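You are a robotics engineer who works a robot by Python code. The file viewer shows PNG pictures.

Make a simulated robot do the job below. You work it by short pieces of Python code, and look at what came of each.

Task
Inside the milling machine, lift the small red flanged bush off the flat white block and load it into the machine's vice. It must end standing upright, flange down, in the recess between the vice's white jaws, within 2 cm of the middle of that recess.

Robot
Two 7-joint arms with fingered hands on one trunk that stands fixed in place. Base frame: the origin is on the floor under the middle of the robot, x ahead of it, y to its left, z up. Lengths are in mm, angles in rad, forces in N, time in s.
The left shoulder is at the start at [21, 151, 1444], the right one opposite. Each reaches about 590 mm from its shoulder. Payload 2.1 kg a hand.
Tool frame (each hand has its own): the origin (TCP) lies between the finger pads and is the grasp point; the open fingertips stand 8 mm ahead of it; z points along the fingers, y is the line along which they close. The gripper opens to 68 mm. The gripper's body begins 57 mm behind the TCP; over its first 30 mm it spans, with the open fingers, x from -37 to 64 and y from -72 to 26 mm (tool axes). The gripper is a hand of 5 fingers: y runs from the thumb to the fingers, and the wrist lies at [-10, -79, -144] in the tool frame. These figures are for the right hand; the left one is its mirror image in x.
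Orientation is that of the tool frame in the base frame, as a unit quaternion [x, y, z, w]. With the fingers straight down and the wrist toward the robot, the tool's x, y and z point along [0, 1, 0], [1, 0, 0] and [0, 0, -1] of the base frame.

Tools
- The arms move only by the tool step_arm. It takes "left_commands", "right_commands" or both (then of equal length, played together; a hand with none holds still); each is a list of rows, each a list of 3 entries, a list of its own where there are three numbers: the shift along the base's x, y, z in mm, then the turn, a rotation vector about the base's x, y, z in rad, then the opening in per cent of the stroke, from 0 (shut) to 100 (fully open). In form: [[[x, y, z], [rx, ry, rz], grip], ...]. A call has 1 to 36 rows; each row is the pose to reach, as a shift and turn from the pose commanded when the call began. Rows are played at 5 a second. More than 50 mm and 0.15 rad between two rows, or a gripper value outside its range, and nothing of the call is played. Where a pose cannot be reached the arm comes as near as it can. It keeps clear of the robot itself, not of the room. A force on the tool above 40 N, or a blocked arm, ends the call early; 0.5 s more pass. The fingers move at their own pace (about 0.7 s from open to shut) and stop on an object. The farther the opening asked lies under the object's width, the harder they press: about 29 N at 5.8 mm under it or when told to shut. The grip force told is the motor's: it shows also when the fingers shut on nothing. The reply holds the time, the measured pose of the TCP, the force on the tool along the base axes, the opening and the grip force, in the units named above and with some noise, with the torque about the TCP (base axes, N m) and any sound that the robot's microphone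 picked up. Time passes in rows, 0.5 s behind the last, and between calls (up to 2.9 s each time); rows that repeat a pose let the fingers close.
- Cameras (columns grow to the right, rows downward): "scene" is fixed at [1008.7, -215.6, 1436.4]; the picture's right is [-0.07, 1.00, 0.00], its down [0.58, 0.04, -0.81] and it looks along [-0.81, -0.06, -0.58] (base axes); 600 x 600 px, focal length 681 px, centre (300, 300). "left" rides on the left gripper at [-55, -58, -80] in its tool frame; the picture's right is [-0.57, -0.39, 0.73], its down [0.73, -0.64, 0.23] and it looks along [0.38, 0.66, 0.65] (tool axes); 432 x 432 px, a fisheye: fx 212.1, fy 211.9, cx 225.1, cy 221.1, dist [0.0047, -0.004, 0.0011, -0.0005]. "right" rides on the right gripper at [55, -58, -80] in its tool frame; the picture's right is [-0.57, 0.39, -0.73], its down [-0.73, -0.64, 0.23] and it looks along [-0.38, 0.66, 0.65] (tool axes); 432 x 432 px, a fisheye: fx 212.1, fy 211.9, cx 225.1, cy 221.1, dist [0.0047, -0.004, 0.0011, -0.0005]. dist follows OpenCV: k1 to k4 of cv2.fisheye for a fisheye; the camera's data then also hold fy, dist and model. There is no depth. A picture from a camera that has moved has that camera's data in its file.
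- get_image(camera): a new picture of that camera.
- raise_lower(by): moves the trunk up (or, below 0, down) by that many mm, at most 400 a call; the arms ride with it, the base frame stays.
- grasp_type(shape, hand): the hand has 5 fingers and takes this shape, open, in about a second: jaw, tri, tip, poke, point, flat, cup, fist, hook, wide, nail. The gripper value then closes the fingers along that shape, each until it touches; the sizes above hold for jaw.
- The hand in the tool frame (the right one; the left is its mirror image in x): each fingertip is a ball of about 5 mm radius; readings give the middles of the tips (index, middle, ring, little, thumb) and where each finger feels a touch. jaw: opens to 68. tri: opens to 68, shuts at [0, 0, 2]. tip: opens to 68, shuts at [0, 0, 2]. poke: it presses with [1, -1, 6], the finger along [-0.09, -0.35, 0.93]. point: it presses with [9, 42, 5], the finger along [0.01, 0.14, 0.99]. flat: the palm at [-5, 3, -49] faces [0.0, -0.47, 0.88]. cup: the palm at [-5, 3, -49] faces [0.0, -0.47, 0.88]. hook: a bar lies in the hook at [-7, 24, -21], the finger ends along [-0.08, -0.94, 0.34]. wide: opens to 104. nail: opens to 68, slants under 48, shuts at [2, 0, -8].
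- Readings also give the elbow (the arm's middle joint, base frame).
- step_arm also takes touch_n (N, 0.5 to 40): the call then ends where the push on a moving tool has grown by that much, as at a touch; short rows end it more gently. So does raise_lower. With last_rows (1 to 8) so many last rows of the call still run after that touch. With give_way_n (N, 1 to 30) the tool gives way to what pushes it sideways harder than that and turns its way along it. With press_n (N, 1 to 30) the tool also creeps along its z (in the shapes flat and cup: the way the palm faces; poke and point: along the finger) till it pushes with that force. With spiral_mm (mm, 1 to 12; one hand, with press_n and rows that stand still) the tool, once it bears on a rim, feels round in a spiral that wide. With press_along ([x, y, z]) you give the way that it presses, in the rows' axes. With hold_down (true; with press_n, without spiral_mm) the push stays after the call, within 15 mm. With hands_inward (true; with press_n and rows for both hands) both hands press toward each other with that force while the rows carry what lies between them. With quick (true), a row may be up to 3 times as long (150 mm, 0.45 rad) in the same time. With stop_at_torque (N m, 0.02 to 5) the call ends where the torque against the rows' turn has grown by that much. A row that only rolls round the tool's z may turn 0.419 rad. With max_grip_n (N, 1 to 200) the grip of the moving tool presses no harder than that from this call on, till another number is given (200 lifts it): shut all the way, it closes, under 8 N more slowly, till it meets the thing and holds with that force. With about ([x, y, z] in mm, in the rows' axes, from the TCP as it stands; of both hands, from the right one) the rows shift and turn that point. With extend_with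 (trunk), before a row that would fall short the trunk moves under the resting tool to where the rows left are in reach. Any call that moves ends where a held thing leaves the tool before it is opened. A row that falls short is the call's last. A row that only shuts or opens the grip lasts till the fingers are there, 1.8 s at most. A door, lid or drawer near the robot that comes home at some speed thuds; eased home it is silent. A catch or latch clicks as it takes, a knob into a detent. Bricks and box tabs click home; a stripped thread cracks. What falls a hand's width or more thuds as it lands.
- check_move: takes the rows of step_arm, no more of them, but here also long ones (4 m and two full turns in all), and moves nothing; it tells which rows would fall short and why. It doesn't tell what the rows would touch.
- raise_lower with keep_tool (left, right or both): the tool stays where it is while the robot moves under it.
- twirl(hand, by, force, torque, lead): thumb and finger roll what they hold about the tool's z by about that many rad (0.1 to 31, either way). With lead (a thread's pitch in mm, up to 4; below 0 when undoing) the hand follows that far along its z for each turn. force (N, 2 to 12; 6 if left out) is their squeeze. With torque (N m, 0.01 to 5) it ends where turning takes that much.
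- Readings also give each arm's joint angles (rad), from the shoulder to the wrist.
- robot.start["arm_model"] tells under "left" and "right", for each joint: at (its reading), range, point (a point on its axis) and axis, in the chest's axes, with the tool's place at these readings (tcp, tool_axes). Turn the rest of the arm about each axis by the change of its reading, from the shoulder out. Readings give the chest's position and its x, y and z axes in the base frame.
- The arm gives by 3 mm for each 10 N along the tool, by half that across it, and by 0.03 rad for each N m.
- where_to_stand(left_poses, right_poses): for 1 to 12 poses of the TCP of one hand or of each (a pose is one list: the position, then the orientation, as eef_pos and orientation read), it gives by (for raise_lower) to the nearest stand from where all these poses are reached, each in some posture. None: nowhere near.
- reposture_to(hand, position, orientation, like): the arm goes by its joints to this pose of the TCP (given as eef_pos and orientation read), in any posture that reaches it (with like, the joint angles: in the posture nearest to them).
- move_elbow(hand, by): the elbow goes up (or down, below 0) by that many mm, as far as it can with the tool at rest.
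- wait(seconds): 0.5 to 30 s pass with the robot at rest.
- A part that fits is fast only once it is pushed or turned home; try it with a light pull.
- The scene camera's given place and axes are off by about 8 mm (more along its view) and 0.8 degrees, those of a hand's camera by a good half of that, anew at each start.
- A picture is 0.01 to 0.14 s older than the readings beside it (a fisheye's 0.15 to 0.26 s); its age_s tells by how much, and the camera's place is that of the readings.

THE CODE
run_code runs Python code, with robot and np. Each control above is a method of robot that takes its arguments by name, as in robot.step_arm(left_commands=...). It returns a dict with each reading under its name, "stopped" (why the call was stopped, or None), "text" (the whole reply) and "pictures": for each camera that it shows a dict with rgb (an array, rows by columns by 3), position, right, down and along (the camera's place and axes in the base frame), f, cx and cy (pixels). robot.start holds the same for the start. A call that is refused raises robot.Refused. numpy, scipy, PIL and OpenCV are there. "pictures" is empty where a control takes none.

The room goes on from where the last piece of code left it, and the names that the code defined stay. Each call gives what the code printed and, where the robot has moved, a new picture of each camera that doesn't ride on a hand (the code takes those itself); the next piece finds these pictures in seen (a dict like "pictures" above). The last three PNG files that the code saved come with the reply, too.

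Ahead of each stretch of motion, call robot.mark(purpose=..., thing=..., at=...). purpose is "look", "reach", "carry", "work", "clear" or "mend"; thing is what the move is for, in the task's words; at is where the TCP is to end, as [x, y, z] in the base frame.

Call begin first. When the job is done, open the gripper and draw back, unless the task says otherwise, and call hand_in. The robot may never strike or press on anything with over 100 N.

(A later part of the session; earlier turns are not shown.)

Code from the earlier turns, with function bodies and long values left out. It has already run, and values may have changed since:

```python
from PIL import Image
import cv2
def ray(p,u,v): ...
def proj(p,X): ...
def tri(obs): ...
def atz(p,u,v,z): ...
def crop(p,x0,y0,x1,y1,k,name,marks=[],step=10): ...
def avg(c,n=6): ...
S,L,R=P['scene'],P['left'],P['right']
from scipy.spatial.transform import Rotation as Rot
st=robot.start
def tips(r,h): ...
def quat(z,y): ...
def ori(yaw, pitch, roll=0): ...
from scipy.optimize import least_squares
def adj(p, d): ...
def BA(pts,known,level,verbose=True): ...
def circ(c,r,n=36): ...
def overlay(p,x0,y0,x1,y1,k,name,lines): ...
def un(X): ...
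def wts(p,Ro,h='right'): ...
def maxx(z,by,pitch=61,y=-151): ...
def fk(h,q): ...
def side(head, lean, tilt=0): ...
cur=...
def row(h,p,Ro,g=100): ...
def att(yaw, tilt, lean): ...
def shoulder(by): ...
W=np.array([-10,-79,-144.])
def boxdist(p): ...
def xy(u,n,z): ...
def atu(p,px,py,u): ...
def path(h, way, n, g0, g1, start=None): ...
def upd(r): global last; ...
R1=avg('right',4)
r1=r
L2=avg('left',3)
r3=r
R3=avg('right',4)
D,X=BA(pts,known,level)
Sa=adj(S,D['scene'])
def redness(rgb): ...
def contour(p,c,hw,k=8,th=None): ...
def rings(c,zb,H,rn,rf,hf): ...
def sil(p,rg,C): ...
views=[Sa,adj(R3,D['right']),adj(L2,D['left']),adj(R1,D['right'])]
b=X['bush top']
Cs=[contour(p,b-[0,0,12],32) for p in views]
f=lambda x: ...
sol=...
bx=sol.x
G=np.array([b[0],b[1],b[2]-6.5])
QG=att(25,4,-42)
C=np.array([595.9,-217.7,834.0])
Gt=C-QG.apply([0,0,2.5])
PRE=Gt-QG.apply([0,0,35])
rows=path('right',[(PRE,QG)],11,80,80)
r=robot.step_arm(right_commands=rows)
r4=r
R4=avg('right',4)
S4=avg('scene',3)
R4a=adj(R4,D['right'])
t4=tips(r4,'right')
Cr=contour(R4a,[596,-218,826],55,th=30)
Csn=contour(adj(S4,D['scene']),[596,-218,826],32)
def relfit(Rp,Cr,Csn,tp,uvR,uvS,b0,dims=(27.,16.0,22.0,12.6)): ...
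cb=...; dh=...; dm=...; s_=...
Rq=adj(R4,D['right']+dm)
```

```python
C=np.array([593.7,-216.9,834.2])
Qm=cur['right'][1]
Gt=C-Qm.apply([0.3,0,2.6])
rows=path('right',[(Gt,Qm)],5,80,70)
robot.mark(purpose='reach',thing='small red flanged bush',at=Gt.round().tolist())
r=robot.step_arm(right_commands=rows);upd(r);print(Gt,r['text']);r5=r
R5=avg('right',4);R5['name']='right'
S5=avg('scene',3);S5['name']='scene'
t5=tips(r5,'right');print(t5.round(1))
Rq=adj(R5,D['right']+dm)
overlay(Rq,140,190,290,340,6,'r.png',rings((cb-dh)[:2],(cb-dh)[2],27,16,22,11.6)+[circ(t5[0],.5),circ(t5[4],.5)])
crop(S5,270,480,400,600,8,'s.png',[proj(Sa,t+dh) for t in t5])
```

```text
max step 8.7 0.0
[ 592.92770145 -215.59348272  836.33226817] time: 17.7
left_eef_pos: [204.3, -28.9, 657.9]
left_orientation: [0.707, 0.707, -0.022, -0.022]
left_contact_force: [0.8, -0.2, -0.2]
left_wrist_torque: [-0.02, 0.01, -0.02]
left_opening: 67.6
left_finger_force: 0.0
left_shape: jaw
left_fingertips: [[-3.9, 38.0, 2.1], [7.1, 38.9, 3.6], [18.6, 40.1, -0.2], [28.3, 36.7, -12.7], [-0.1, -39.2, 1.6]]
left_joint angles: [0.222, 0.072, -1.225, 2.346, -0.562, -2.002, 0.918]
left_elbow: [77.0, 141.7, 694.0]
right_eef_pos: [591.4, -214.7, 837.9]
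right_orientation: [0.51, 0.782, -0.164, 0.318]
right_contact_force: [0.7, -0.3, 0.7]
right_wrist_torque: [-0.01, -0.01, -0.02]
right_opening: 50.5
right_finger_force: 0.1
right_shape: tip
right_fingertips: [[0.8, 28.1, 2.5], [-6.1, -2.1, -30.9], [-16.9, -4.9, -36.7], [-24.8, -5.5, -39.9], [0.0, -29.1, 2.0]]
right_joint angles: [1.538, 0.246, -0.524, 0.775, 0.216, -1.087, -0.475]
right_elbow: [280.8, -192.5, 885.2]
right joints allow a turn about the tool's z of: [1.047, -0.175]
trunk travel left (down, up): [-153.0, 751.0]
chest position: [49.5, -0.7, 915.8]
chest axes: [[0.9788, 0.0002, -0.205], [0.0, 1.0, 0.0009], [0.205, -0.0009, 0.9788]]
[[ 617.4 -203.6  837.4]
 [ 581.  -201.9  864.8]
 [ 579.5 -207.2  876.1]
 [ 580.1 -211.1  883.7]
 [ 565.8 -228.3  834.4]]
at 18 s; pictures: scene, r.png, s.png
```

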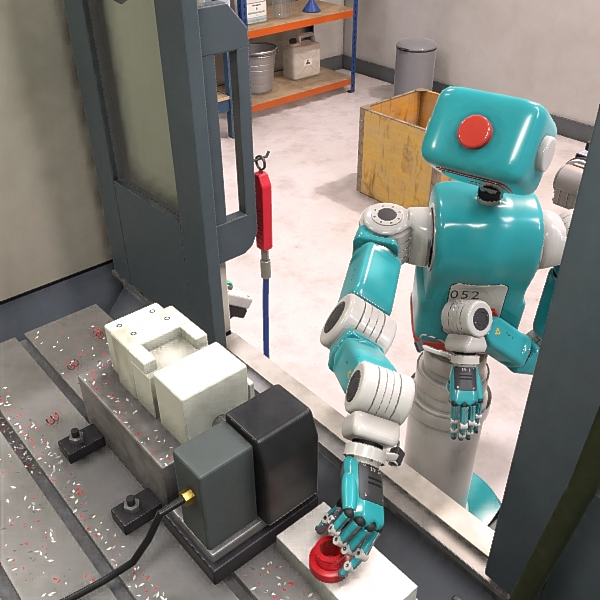

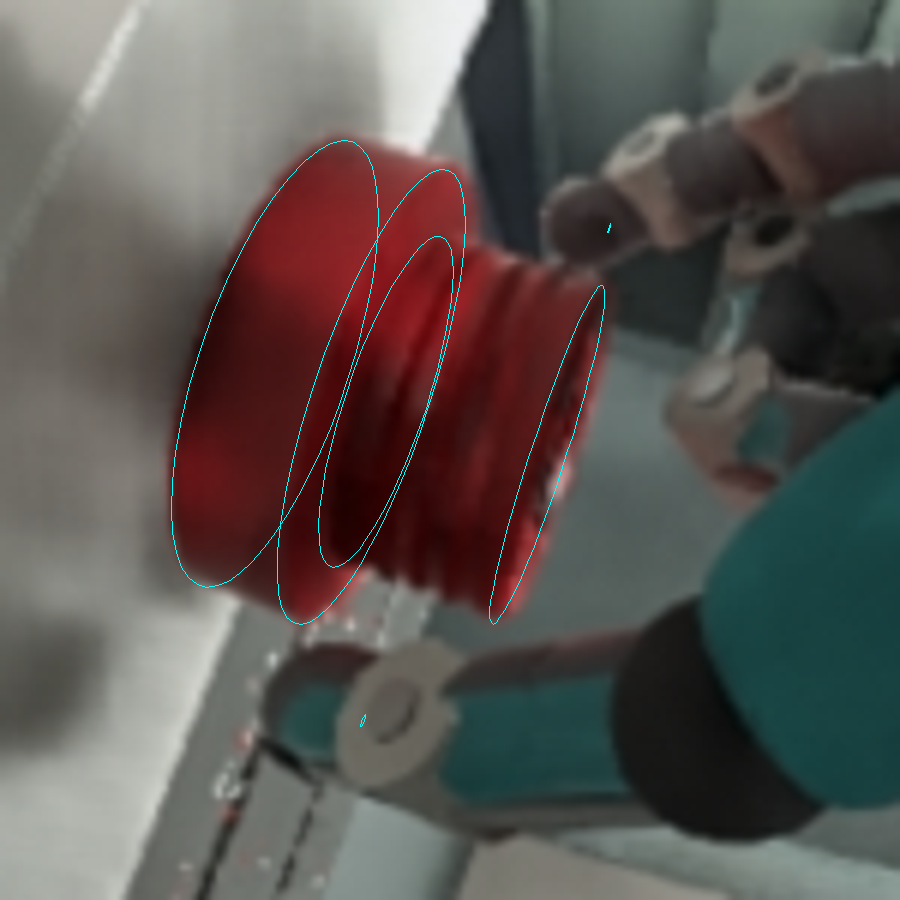

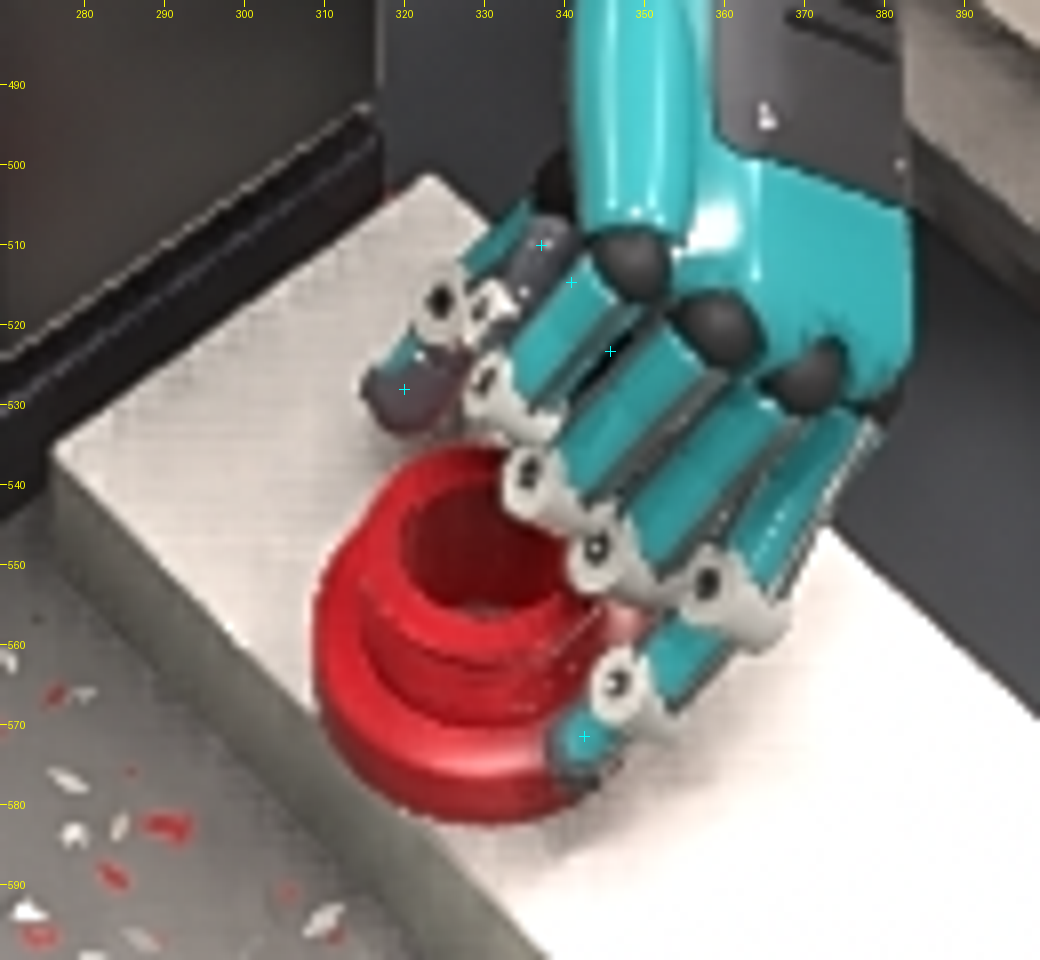

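```python
Cm=np.array([[-0.57,0.39,-0.73],[-0.73,-0.64,0.23],[-0.38,0.66,0.65]]).T
def tcp_from_cam(p,Q): return np.array(p['position'])-Q.apply([55,-58,-80])
g=robot.get_image(camera='right');print({k:v for k,v in g.items() if k not in('pictures',)})
for p,r_ in [(R,st),(R1,r1),(R3,r3),(R4,r4),(R5,r5)]:
    Q=Rot.from_quat(r_['right_orientation'])
    print((tcp_from_cam(p,Q)-r_['right_eef_pos']).round(1), Q.inv().apply(np.array(p['position'])-r_['right_eef_pos']).round(1))
```

```text
{'stopped': None, 'text': 'taken', 'taken': ''}
[-0.6 -0.5 -1.1] [ 54.5 -58.6 -78.9]
[0.7 0.2 0.3] [ 54.7 -57.3 -80.1]
[1.5 0.2 0.3] [ 54.5 -56.6 -79.8]
[ 0.8 -0.9 -0.5] [ 54.5 -57.7 -78.8]
[ 0.8  0.1 -2.9] [ 56.8 -57.4 -77.6]
at 18 s; pictures: none, as the robot has not moved
```

```python
CAM=np.array([54.5,-57.6,-79.4])
def rr_from(p,r_):
    Q=Rot.from_quat(r_['right_orientation']);q=dict(r_);q['right_eef_pos']=np.array(p['position'])-Q.apply(CAM);return q
r5b=rr_from(R5,r5);t5=tips(r5b,'right');print(r5b['right_eef_pos'].round(1),t5[[0,4]].round(1))
Cr=contour(adj(R5,D['right']),[594,-217,826],62,th=14)
dm5,dh5,cb5,s_=relfit(R5,Cr,Csn,[t5[0],t5[4]],[(238.3,226),(194.5,308.3)],[(342.5,573),(320,528.7)],np.array([596,-217.7,812.8]),dims=(27,15.8,21.8,11.8))
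print(dm5.round(4),dh5.round(1),cb5.round(1),s_.cost,s_.fun[-8:].round(1))
rel=t5[[0,4]]+dh5-cb5;print('tips rel. to bush base',rel.round(1),'in pinch axes',rel.mean(0)@np.array([[np.cos(.436),np.sin(.436),0],[-np.sin(.436),np.cos(.436),0],[0,0,1]]).T)
Rq=adj(R5,D['right']+dm5);Rq['position']=Rq['position']+dh5
overlay(Rq,140,190,290,340,6,'r.png',rings(cb5[:2],cb5[2],27,15.8,21.8,11.8)+[circ(t5[0]+dh5,.5),circ(t5[4]+dh5,.5)])
```

```text
[ 591.5 -214.1  835.1] [[ 617.5 -203.   834.6]
 [ 565.9 -227.7  831.6]]
[-3.0425e+00  6.2950e-01  2.5182e+00  8.0000e-04 -1.8000e-03  3.0000e-04] [ 2.5 -1.4  0.8] [ 596.5 -217.6  813.9] 9.929096825287814 [-0.1 -1.  -0.  -0.5 -0.1  0.8  0.   0.8]
tips rel. to bush base [[ 23.5  13.1  21.5]
 [-28.1 -11.5  18.5]] in pinch axes [-1.75090546  1.68789143 19.97801994]
at 18 s; pictures: r.png
```

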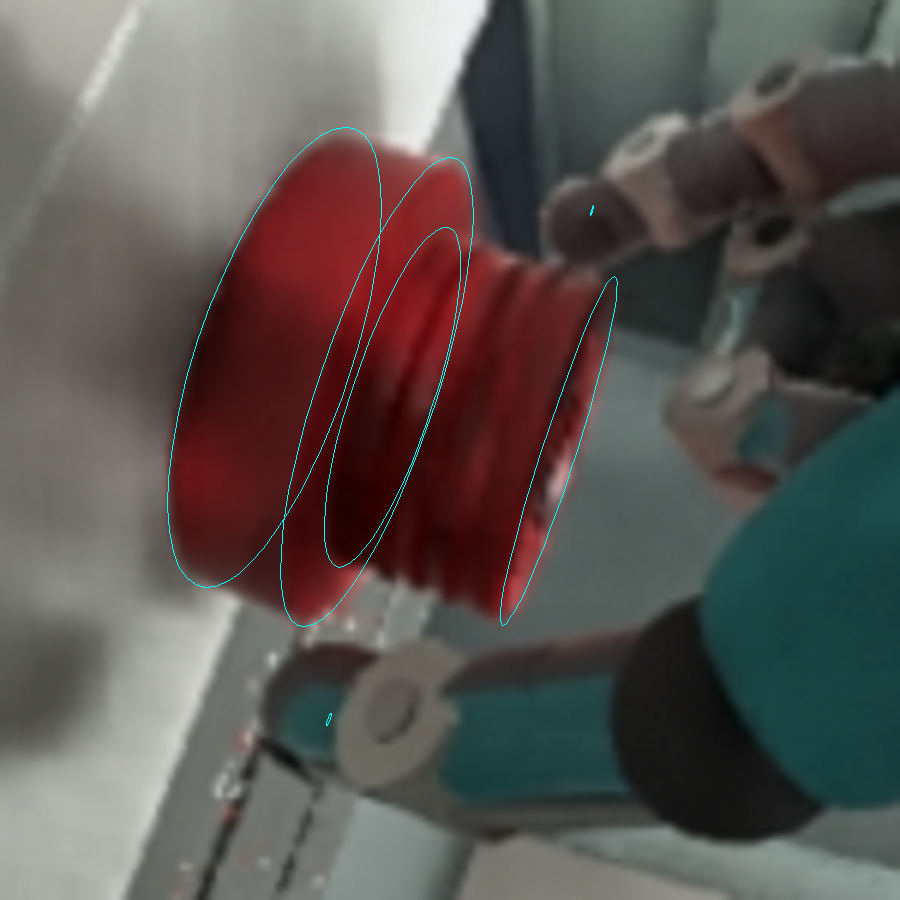

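```python
robot.mark(purpose='reach',thing='small red flanged bush',at=[593,-215,836])
c_=[2.0,-0.9,0.7]
r=robot.step_arm(right_commands=[[c_,[0,0,0],60],[c_,[0,0,0],0]],max_grip_n=10);upd(r);print(r['text']);r6=r
R6=avg('right',4);R6['name']='right'
S6=avg('scene',3);S6['name']='scene'
crop(R6,140,190,290,340,6,'r.png')
crop(S6,270,480,400,600,8,'s.png')
```

```text
time: 19.6
left_eef_pos: [204.3, -28.9, 657.9]
left_orientation: [0.706, 0.707, -0.022, -0.022]
left_contact_force: [0.5, 0.5, -0.9]
left_wrist_torque: [-0.01, 0.04, -0.01]
left_opening: 67.6
left_finger_force: 0.1
left_shape: jaw
left_fingertips: [[-3.9, 38.0, 2.1], [7.1, 38.9, 3.6], [18.6, 40.1, -0.2], [28.3, 36.7, -12.7], [-0.1, -39.2, 1.6]]
left_joint angles: [0.222, 0.072, -1.225, 2.346, -0.562, -2.002, 0.918]
left_elbow: [77.0, 141.7, 694.0]
right_eef_pos: [594.2, -216.2, 837.7]
right_orientation: [0.51, 0.782, -0.164, 0.318]
right_contact_force: [-0.1, -0.6, 0.4]
right_wrist_torque: [0.02, 0.01, -0.02]
right_opening: 24.9
right_finger_force: 9.8
right_shape: tip
right_fingertips: [[-0.7, 16.3, 2.6], [-6.2, -2.1, -33.9], [-17.4, -5.2, -40.4], [-25.0, -4.5, -42.5], [-0.2, -19.8, 1.9]]
right_touch: [[-1.1, 14.9, 2.9], -, -, -, [0.4, -15.4, 2.3]]
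right_joint angles: [1.56, 0.232, -0.524, 0.724, 0.216, -1.063, -0.483]
right_elbow: [281.2, -188.9, 886.3]
right joints allow a turn about the tool's z of: [1.047, -0.175]
trunk travel left (down, up): [-153.0, 751.0]
chest position: [49.6, -0.7, 915.8]
chest axes: [[0.9787, 0.0002, -0.2051], [0.0, 1.0, 0.0009], [0.2051, -0.0009, 0.9787]]
at 20 s; pictures: scene, r.png, s.png
```

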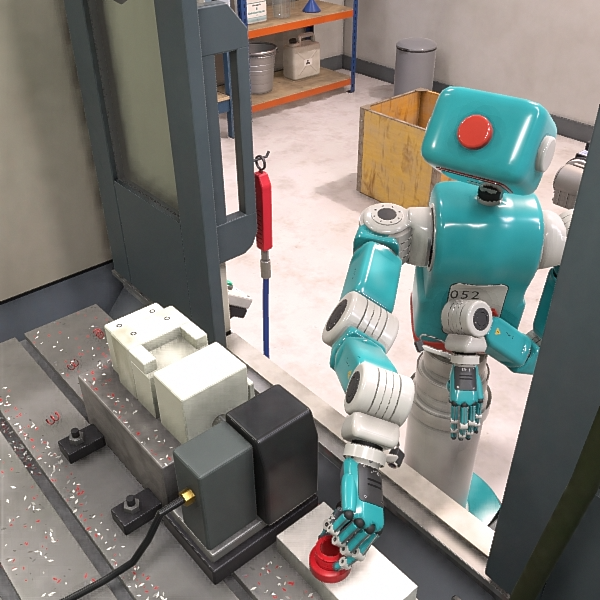

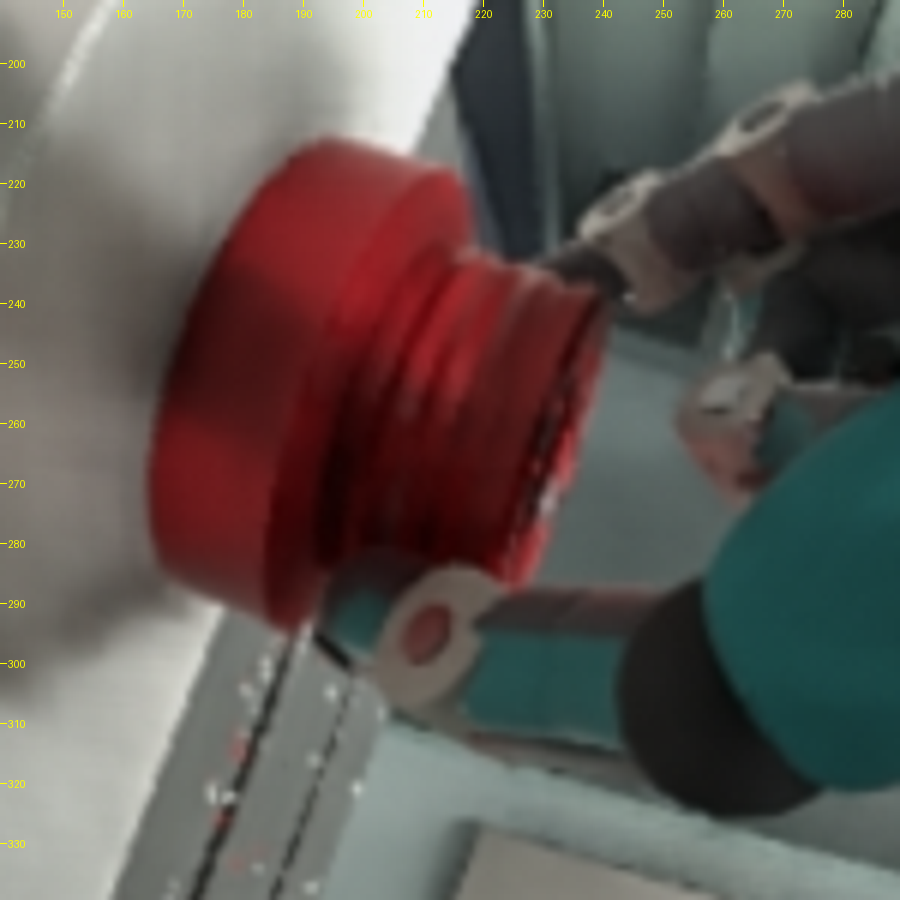

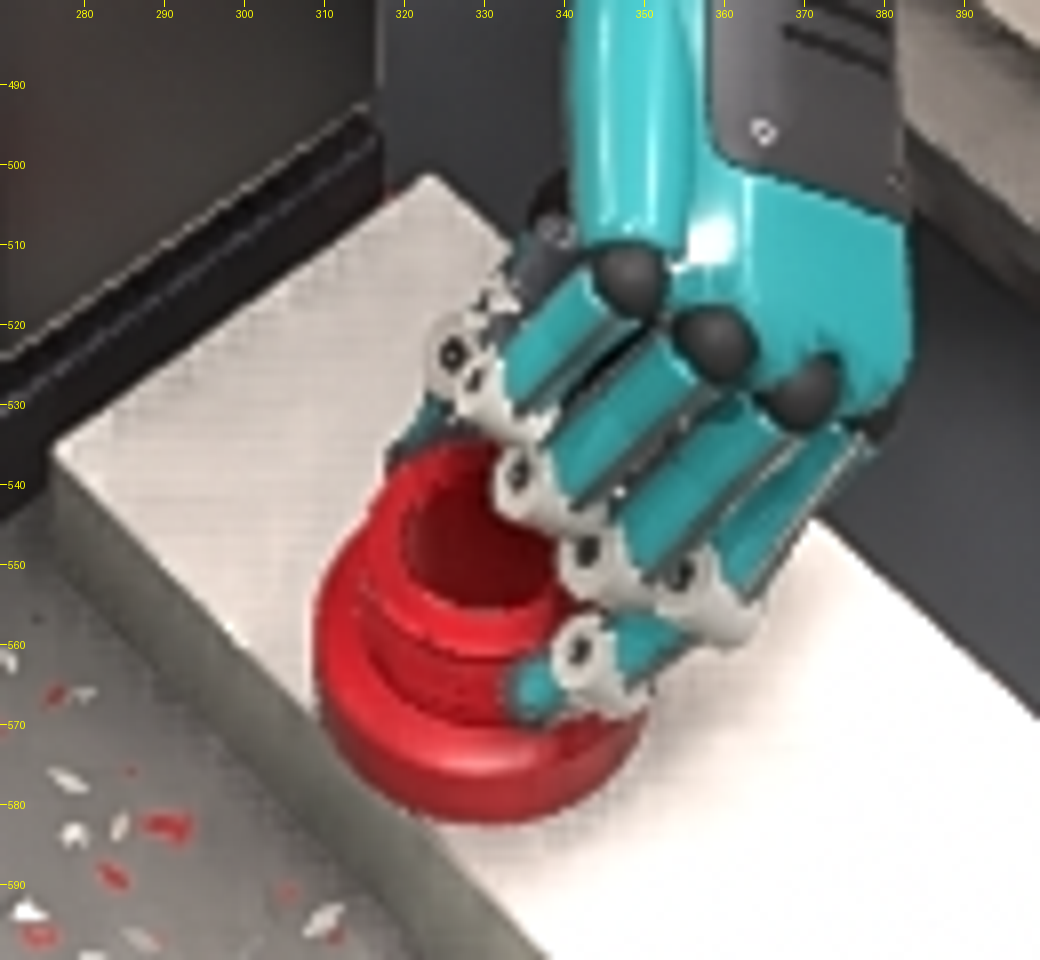

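```python
r6b=rr_from(R6,r6);print(r6b['right_eef_pos'].round(1))
for k in ['recess back/fixed corner','recess front/fixed corner','recess back/open corner','mov jaw near-right(front, toward fixed)','mov jaw back, toward fixed']:
    x=X[k];print(k,np.round([(x[0]+x[1])*.70711,(x[0]-x[1])*.70711,x[2]],1))
Q0=cur['right'][1];p0=cur['right'][0]
def Rz(d): return Rot.from_euler('z',d,degrees=True)*Q0
way=[(p0+[-2,0,25],Q0),(xy(262,538,925),Q0),(xy(225,522,998),Rz(-4)),(xy(110,560,1008),Rz(-16)),(xy(6.5,582.5,996),Rz(-28))]
rows=path('right',way,24,0,0)
ck=robot.check_move(right_commands=rows);print(ck['text'])
pp=np.array([p0+np.array(a[0]) for a in rows])
print([int(boxdist(p-[0,0,24])-22) for p in pp]);print([int(boxdist(p+(Rot.from_rotvec(a[1])*Q0).apply(W))) for p,a in zip(pp,rows)])
if ck['text'].startswith('every row'):
    robot.mark(purpose='carry',thing='small red flanged bush to the recess of the vice',at=xy(6.5,583,962).round().tolist())
    r=robot.step_arm(right_commands=rows);upd(r);print(r['text']);r7=r
    R7=avg('right',4);R7['name']='right'
    S7=avg('scene',3);S7['name']='scene'
    Image.fromarray(R7['rgb']).resize((864,864),Image.BICUBIC).save('r.png')
    crop(S7,95,255,265,420,6,'s.png')
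```

```text
[ 595.3 -214.9  836.9]
recess back/fixed corner [-19.9 609.8 951.2]
recess front/fixed corner [-19.3 557.9 951.3]
recess back/open corner [ 13.2 610.5 951.4]
mov jaw near-right(front, toward fixed) [ 33.7 542.  951.9]
mov jaw back, toward fixed [ 34.1 626.5 951.9]
max step 26.3 0.04
every row is in reach
right fingertips at the last pose, as now bent (base frame): [[433.0, -410.0, 996.0], [413.0, -388.0, 1025.0], [409.0, -392.0, 1037.0], [409.0, -395.0, 1044.0], [397.0, -407.0, 993.0]]
[59, 58, 57, 57, 57, 57, 54, 48, 39, 30, 24, 15, 10, 12, 13, 15, 25, 37, 51, 64, 76, 86, 95, 101]
[62, 64, 67, 76, 90, 107, 124, 141, 162, 181, 192, 195, 194, 192, 189, 188, 189, 190, 192, 194, 196, 198, 200, 201]
time: 25.5
left_eef_pos: [204.3, -29.1, 657.9]
left_orientation: [0.706, 0.707, -0.022, -0.022]
left_contact_force: [0.1, 0.4, 0.3]
left_wrist_torque: [-0.01, 0.02, 0.01]
left_opening: 67.6
left_finger_force: 0.0
left_shape: jaw
left_fingertips: [[-3.9, 38.0, 2.1], [7.1, 38.9, 3.6], [18.6, 40.1, -0.2], [28.3, 36.7, -12.7], [-0.1, -39.2, 1.6]]
left_joint angles: [0.222, 0.073, -1.223, 2.347, -0.559, -2.0, 0.918]
left_elbow: [77.0, 141.7, 694.0]
right_eef_pos: [415.8, -405.1, 994.9]
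right_orientation: [0.685, 0.633, -0.238, 0.269]
right_contact_force: [0.1, 0.1, -0.9]
right_wrist_torque: [0.0, -0.01, -0.03]
right_opening: 23.8
right_finger_force: 10.1
right_shape: tip
right_fingertips: [[-0.7, 16.3, 2.6], [-6.0, -1.3, -37.5], [-16.1, -2.6, -42.9], [-24.0, -3.6, -45.8], [-0.2, -19.8, 1.9]]
right_touch: [[-0.8, 15.2, 2.6], -, -, -, [0.3, -15.9, 2.4]]
right_joint angles: [1.754, 0.805, -0.372, 1.306, 0.258, -1.815, -0.56]
right_elbow: [223.2, -302.0, 936.2]
right joints allow a turn about the tool's z of: [2.094, -0.698]
trunk travel left (down, up): [-153.0, 751.0]
chest position: [49.7, -1.4, 915.7]
chest axes: [[0.9789, 0.0004, -0.2044], [0.0, 1.0, 0.0019], [0.2044, -0.0018, 0.9789]]
at 26 s; pictures: scene, r.png, s.png
```

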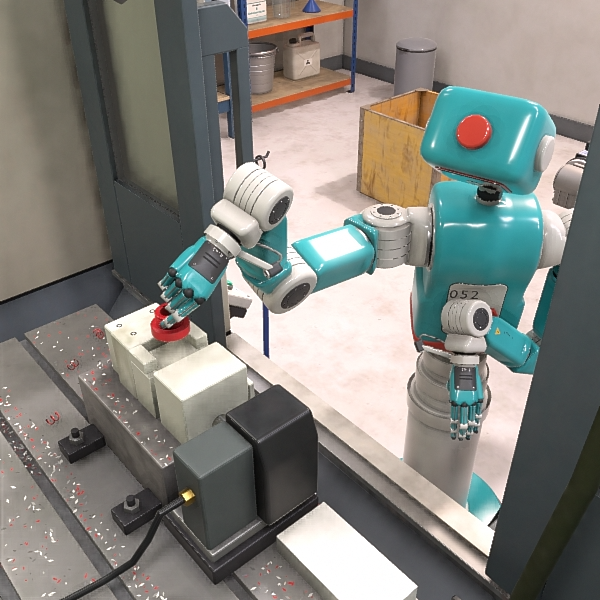

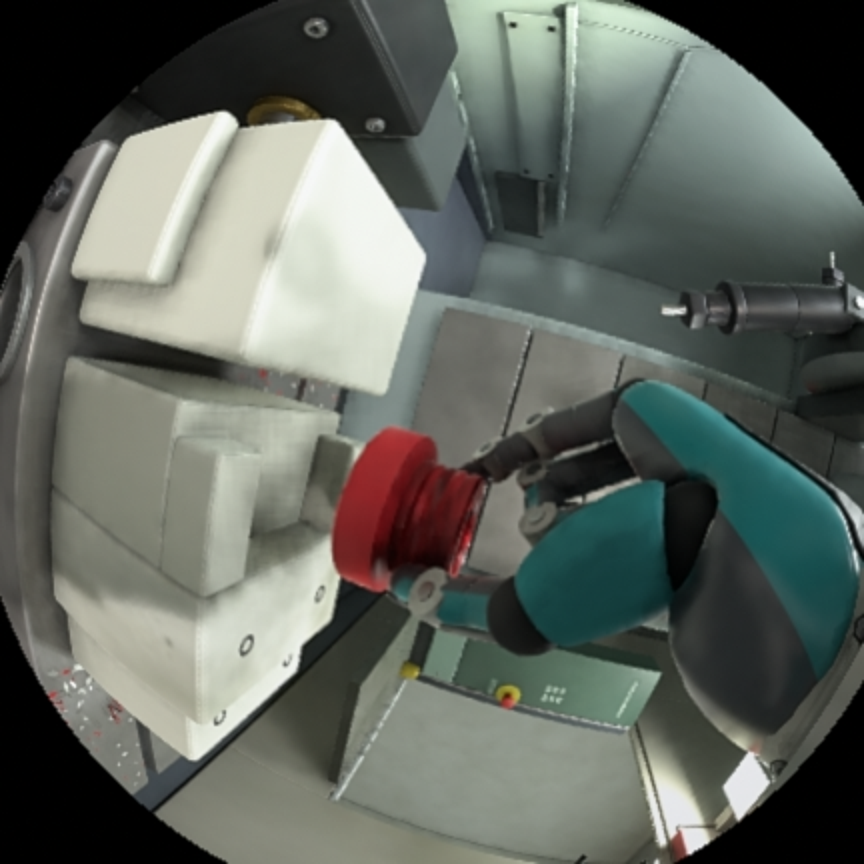

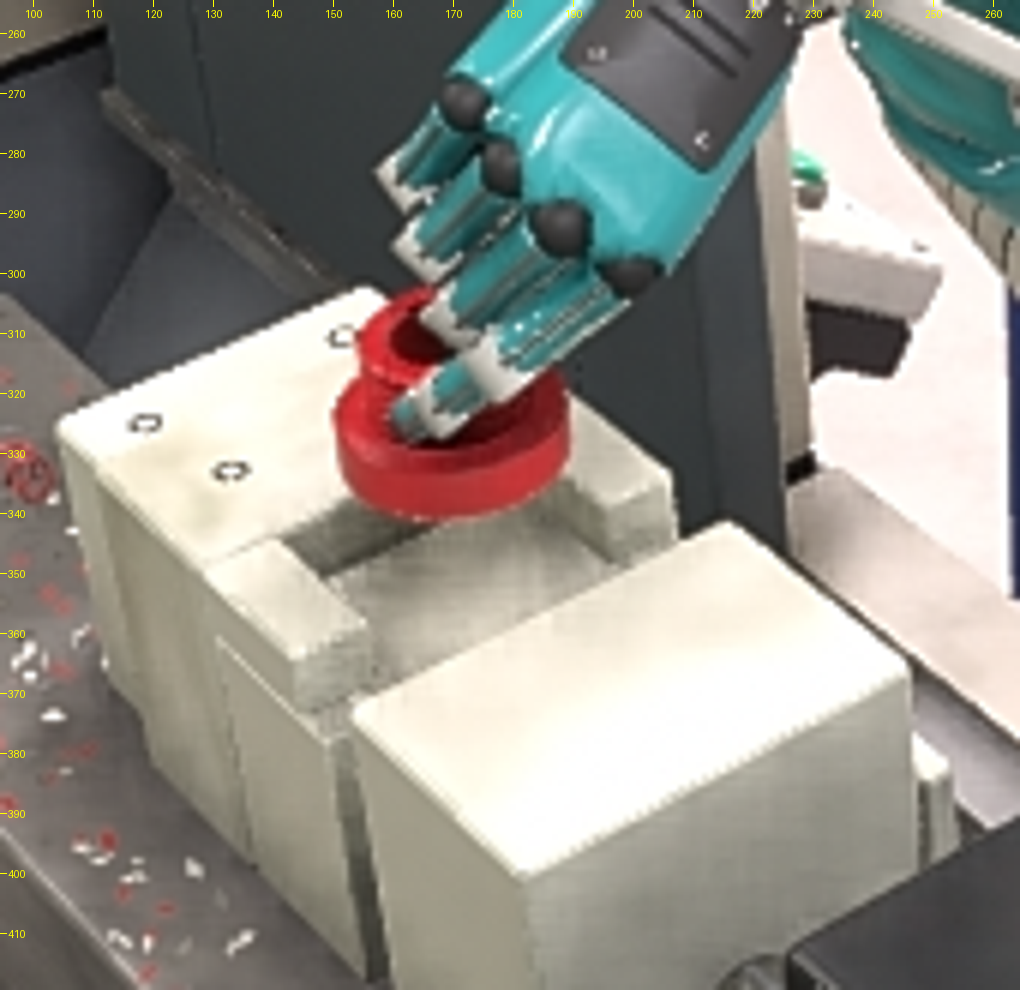

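```python
R7a=adj(R7,D['right']+(dm+dm5)/2)
crop(R7,70,160,250,345,6,'r.png',[proj(R7a,X[k]) for k in X if 'block' not in k and 'bush' not in k])
crop(R6,155,200,255,310,8,'a.png');crop(R7,155,200,255,310,8,'b.png')
a=Image.open('a.png');b_=Image.open('b.png');im=Image.new('RGB',(1600,880));im.paste(a,(0,0));im.paste(b_,(800,0));im.save('ab.png')
crop(S7,135,290,215,380,11,'s.png')
```

```text
at 26 s; pictures: b.png, ab.png, s.png
```

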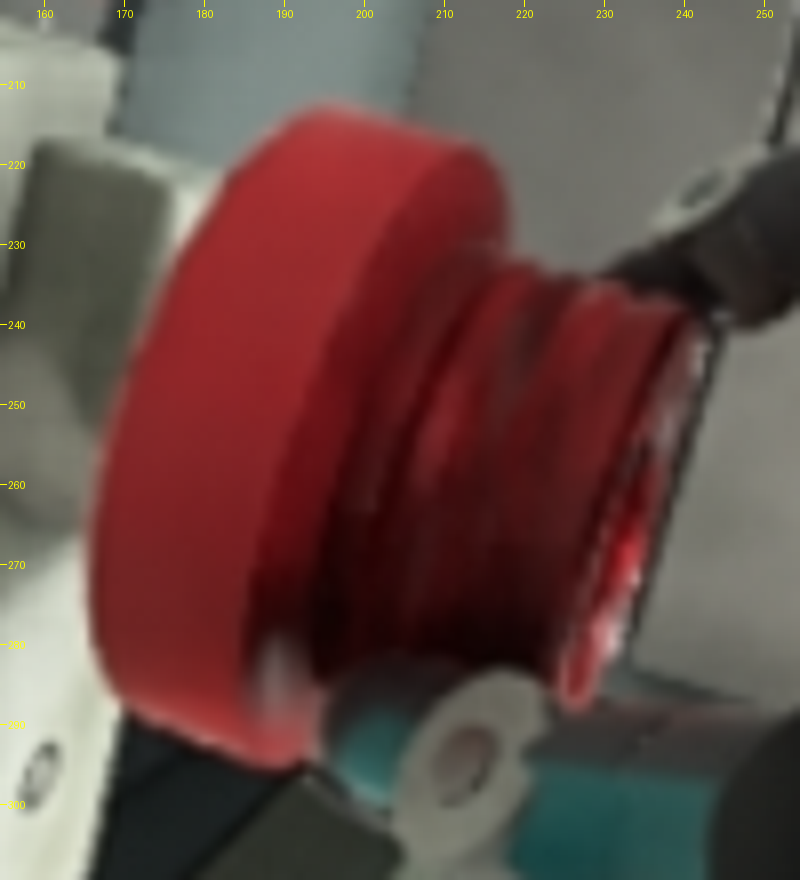

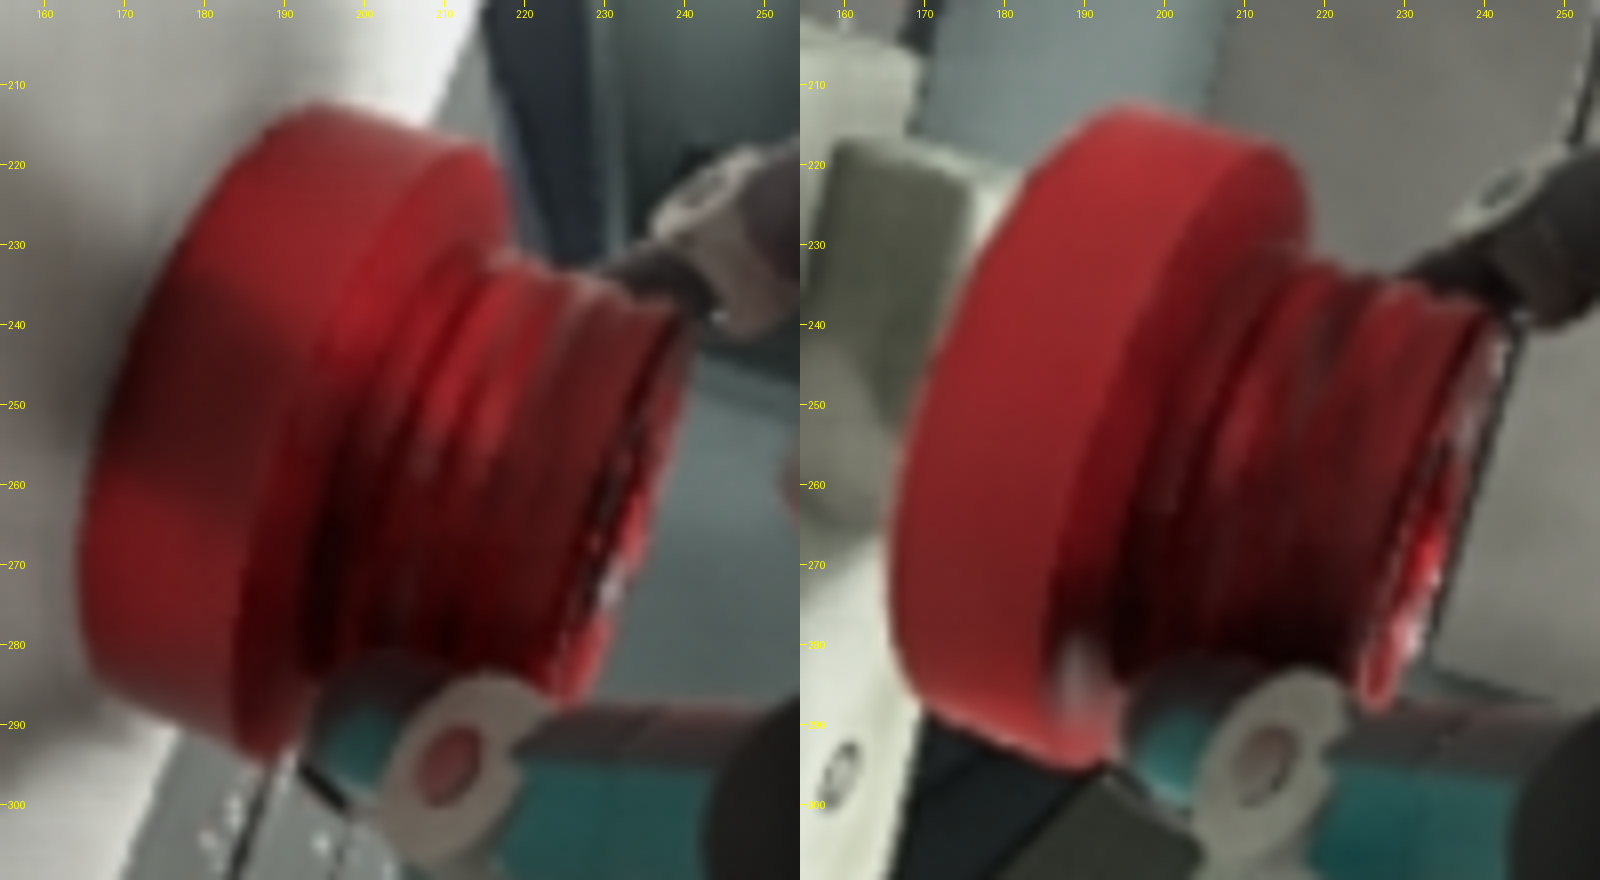

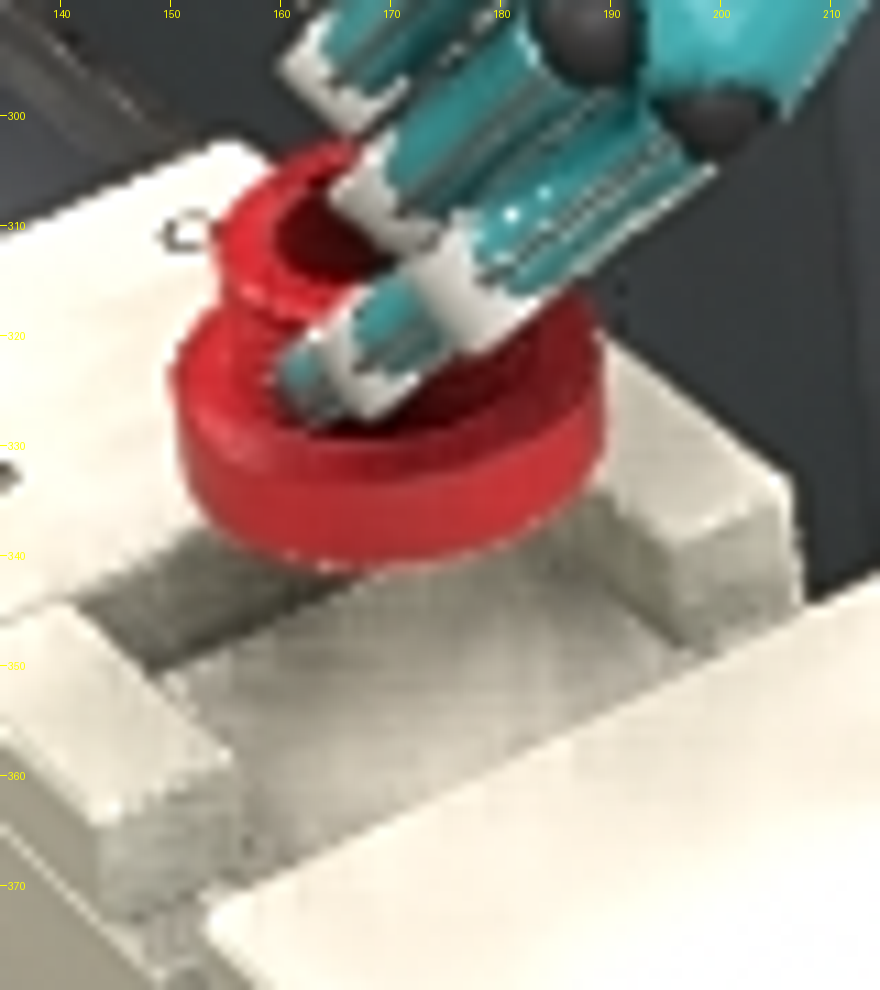

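```python
r7b=rr_from(R7,r7);print(r7b['right_eef_pos'].round(1))
Q6=Rot.from_quat(r6['right_orientation']);Q7=Rot.from_quat(r7['right_orientation'])
print('axis now',(Q7*Q6.inv()).apply([0,0,1]).round(3))
def rect(u0,u1,n0,n1,z,k=6):
    c=[(u0,n0),(u1,n0),(u1,n1),(u0,n1),(u0,n0)]
    return [xy(a[0]+(b[0]-a[0])*t,a[1]+(b[1]-a[1])*t,z) for a,b in zip(c,c[1:]) for t in np.arange(k)/k]
bb=r7b['right_eef_pos']+(Q7*Q6.inv()).apply(np.array([593.8,-216.5,813.2])-r6b['right_eef_pos'])
print(bb.round(1),un(bb))
geo=[rect(-19.6,13.2,557.9,610,951.3),rect(-19.6,13.2,557.9,610,937.5),rect(33.9,91.5,542,626.3,951.9)]
overlay(R7a,70,150,250,345,5,'r.png',geo+rings(bb[:2],bb[2],27,15.8,21.8,11.8))
overlay(adj(S7,D['scene']),135,290,225,385,10,'s.png',geo+rings(bb[:2],bb[2],27,15.8,21.8,11.8))
crop(R7,70,150,250,345,5,'r2.png')
```

```text
[ 416.6 -405.7  994.8]
axis now [0.001 0.003 1.   ]
[ 414.6 -406.5  971.1] [  6. 581. 971.]
at 26 s; pictures: r.png, s.png, r2.png
```

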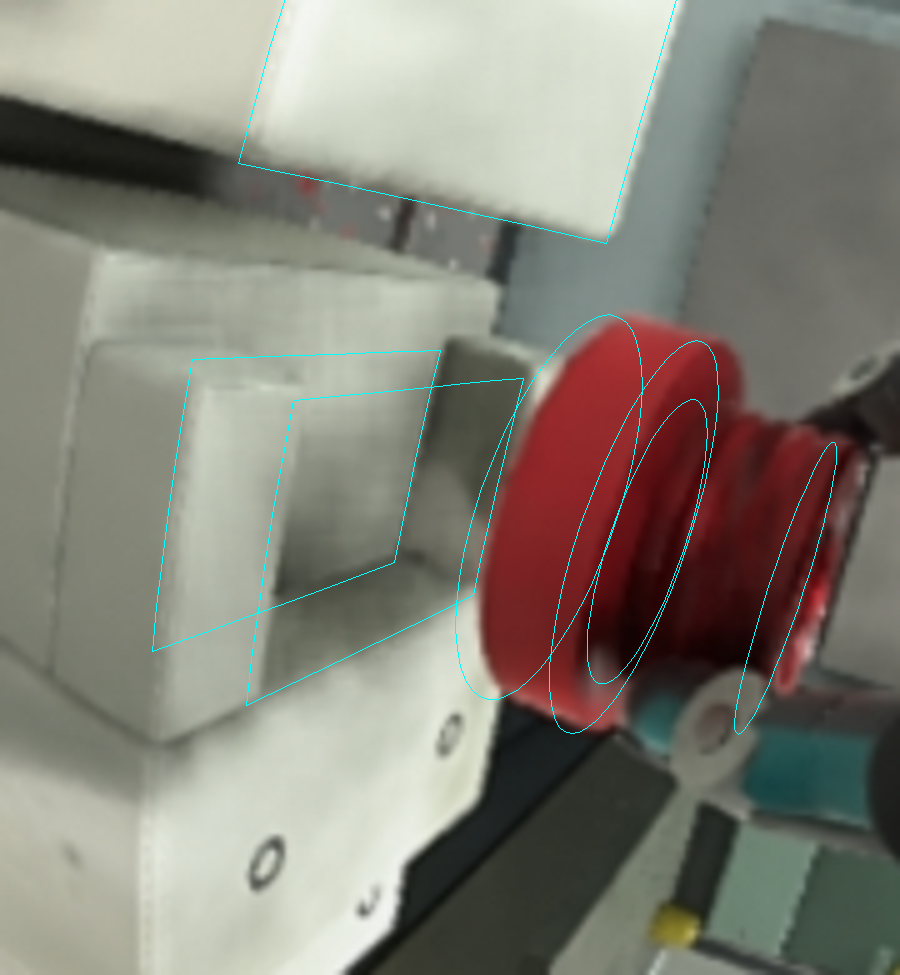

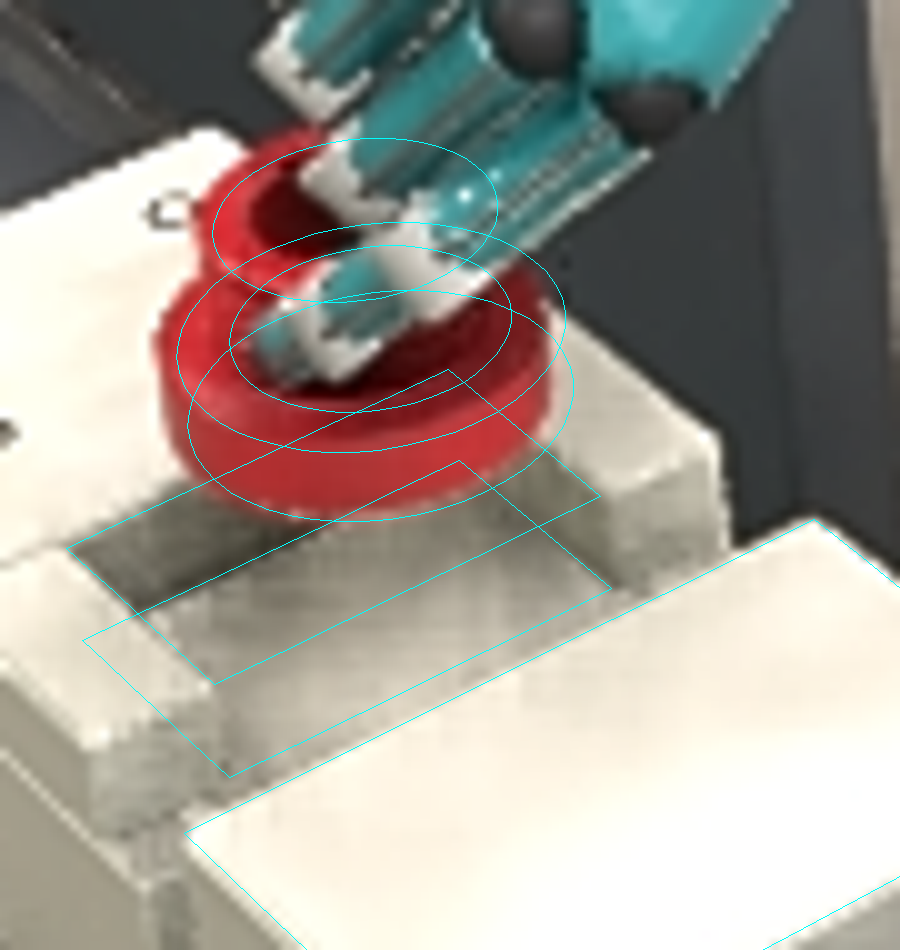

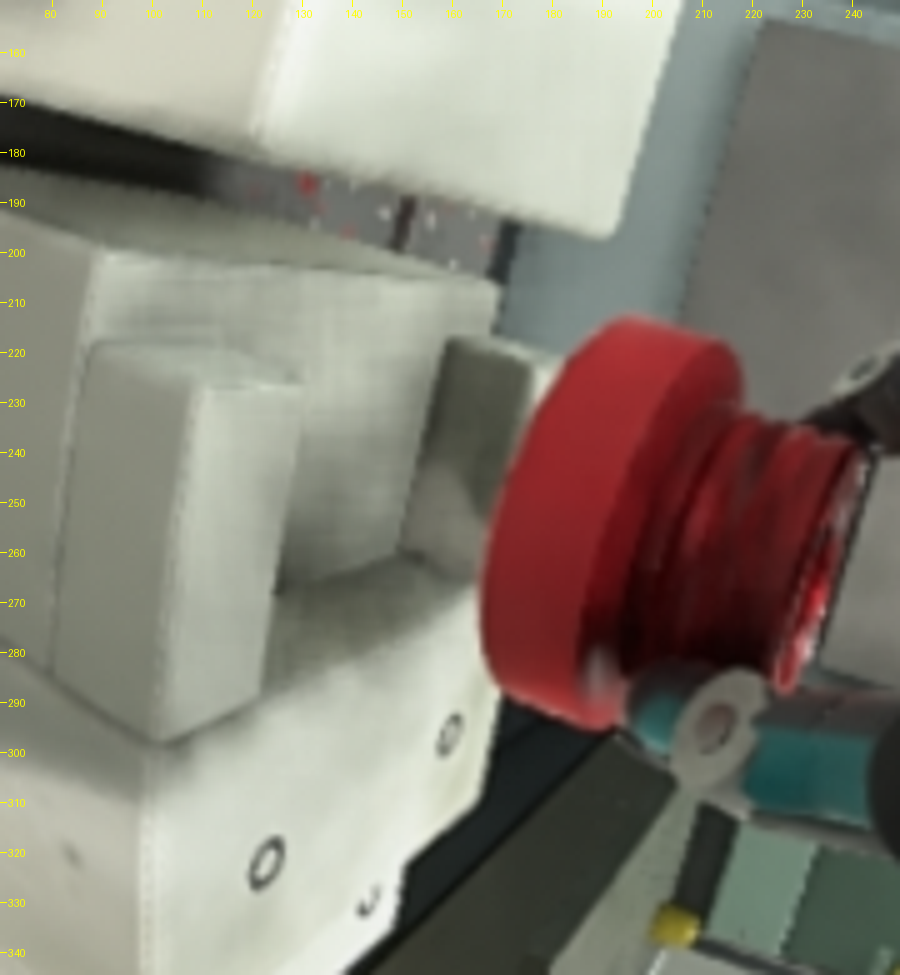

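```python
vp=[(xy(-19.6,557.9,951.3),(121.5,288)),(xy(13.2,557.9,951.3),(129.5,226)),(xy(13.2,610,951.3),(176,222.5)),(xy(13.2,610,937.5),(159,217)),(xy(-19.6,610,937.5),(149.5,259.5)),
    (X['mov jaw back, toward fixed'],(192.5,197.5)),(X['mov jaw near-right(front, toward fixed)'],(120,179)),(X['screw fr2'],(122.6,322.3)),(X['screw fr'],(110,358))]
vp=vp[:-1]
Cr=contour(R7a,bb+[0,0,13],62,th=16);Cr=Cr[(Cr[:,1]<283)|(Cr[:,0]<190)]
S7a=adj(S7,D['scene'])
Cs7=contour(S7a,bb+[0,0,10],30,th=55);Cs7=Cs7[(Cs7[:,1]>331)|(Cs7[:,0]<157)|((Cs7[:,0]>187)&(Cs7[:,1]>320))]
def f(x):
    Rq=adj(R7a,x[:6]*[3,3,3,.005,.005,.005]);c=bb+x[6:9]*4
    rg=rings(c[:2],c[2],27,15.8,21.8,11.8)
    return np.concatenate([x,sil(Rq,rg,Cr)/1.2*np.sqrt(10/len(Cr)),sil(S7a,rg,Cs7)/.5*np.sqrt(10/len(Cs7))]+[(proj(Rq,a)-b_)/1.5 for a,b_ in vp])
s=least_squares(f,np.zeros(9),loss='soft_l1',jac=lambda x:np.array([(f(x+e*.05)-f(x-e*.05))/.1 for e in np.eye(9)]).T)
cB=bb+s.x[6:9]*4;print(s.x.round(2),s.cost,cB.round(1),'u,n',round((cB[0]+cB[1])*.70711,1),round((cB[0]-cB[1])*.70711,1),s.fun[-16:].round(1))
Rq=adj(R7a,s.x[:6]*[3,3,3,.005,.005,.005])
for px in [(89,200),(169,206)]: print('floor edge',un(atz(Rq,*px,937.5)))
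overlay(Rq,70,150,250,345,5,'r.png',geo+rings(cB[:2],cB[2],27,15.8,21.8,11.8))
overlay(S7a,135,290,225,385,10,'s.png',geo+rings(cB[:2],cB[2],27,15.8,21.8,11.8))
```

```text
[-0.3   0.61  0.15 -0.04 -0.61  0.59  0.19 -0.52  0.2 ] 33.24635549580045 [ 415.3 -408.6  971.9] u,n 4.8 582.6 [-0.8 -0.1  0.4 -0.  -0.1  0.1  0.1  0.1  0.3  0.3  0.2 -1.4 -0.5 -0.7
 -1.2 -0.3]
floor edge [ 21. 541. 938.]
floor edge [ 22. 621. 938.]
at 26 s; pictures: r.png, s.png
```

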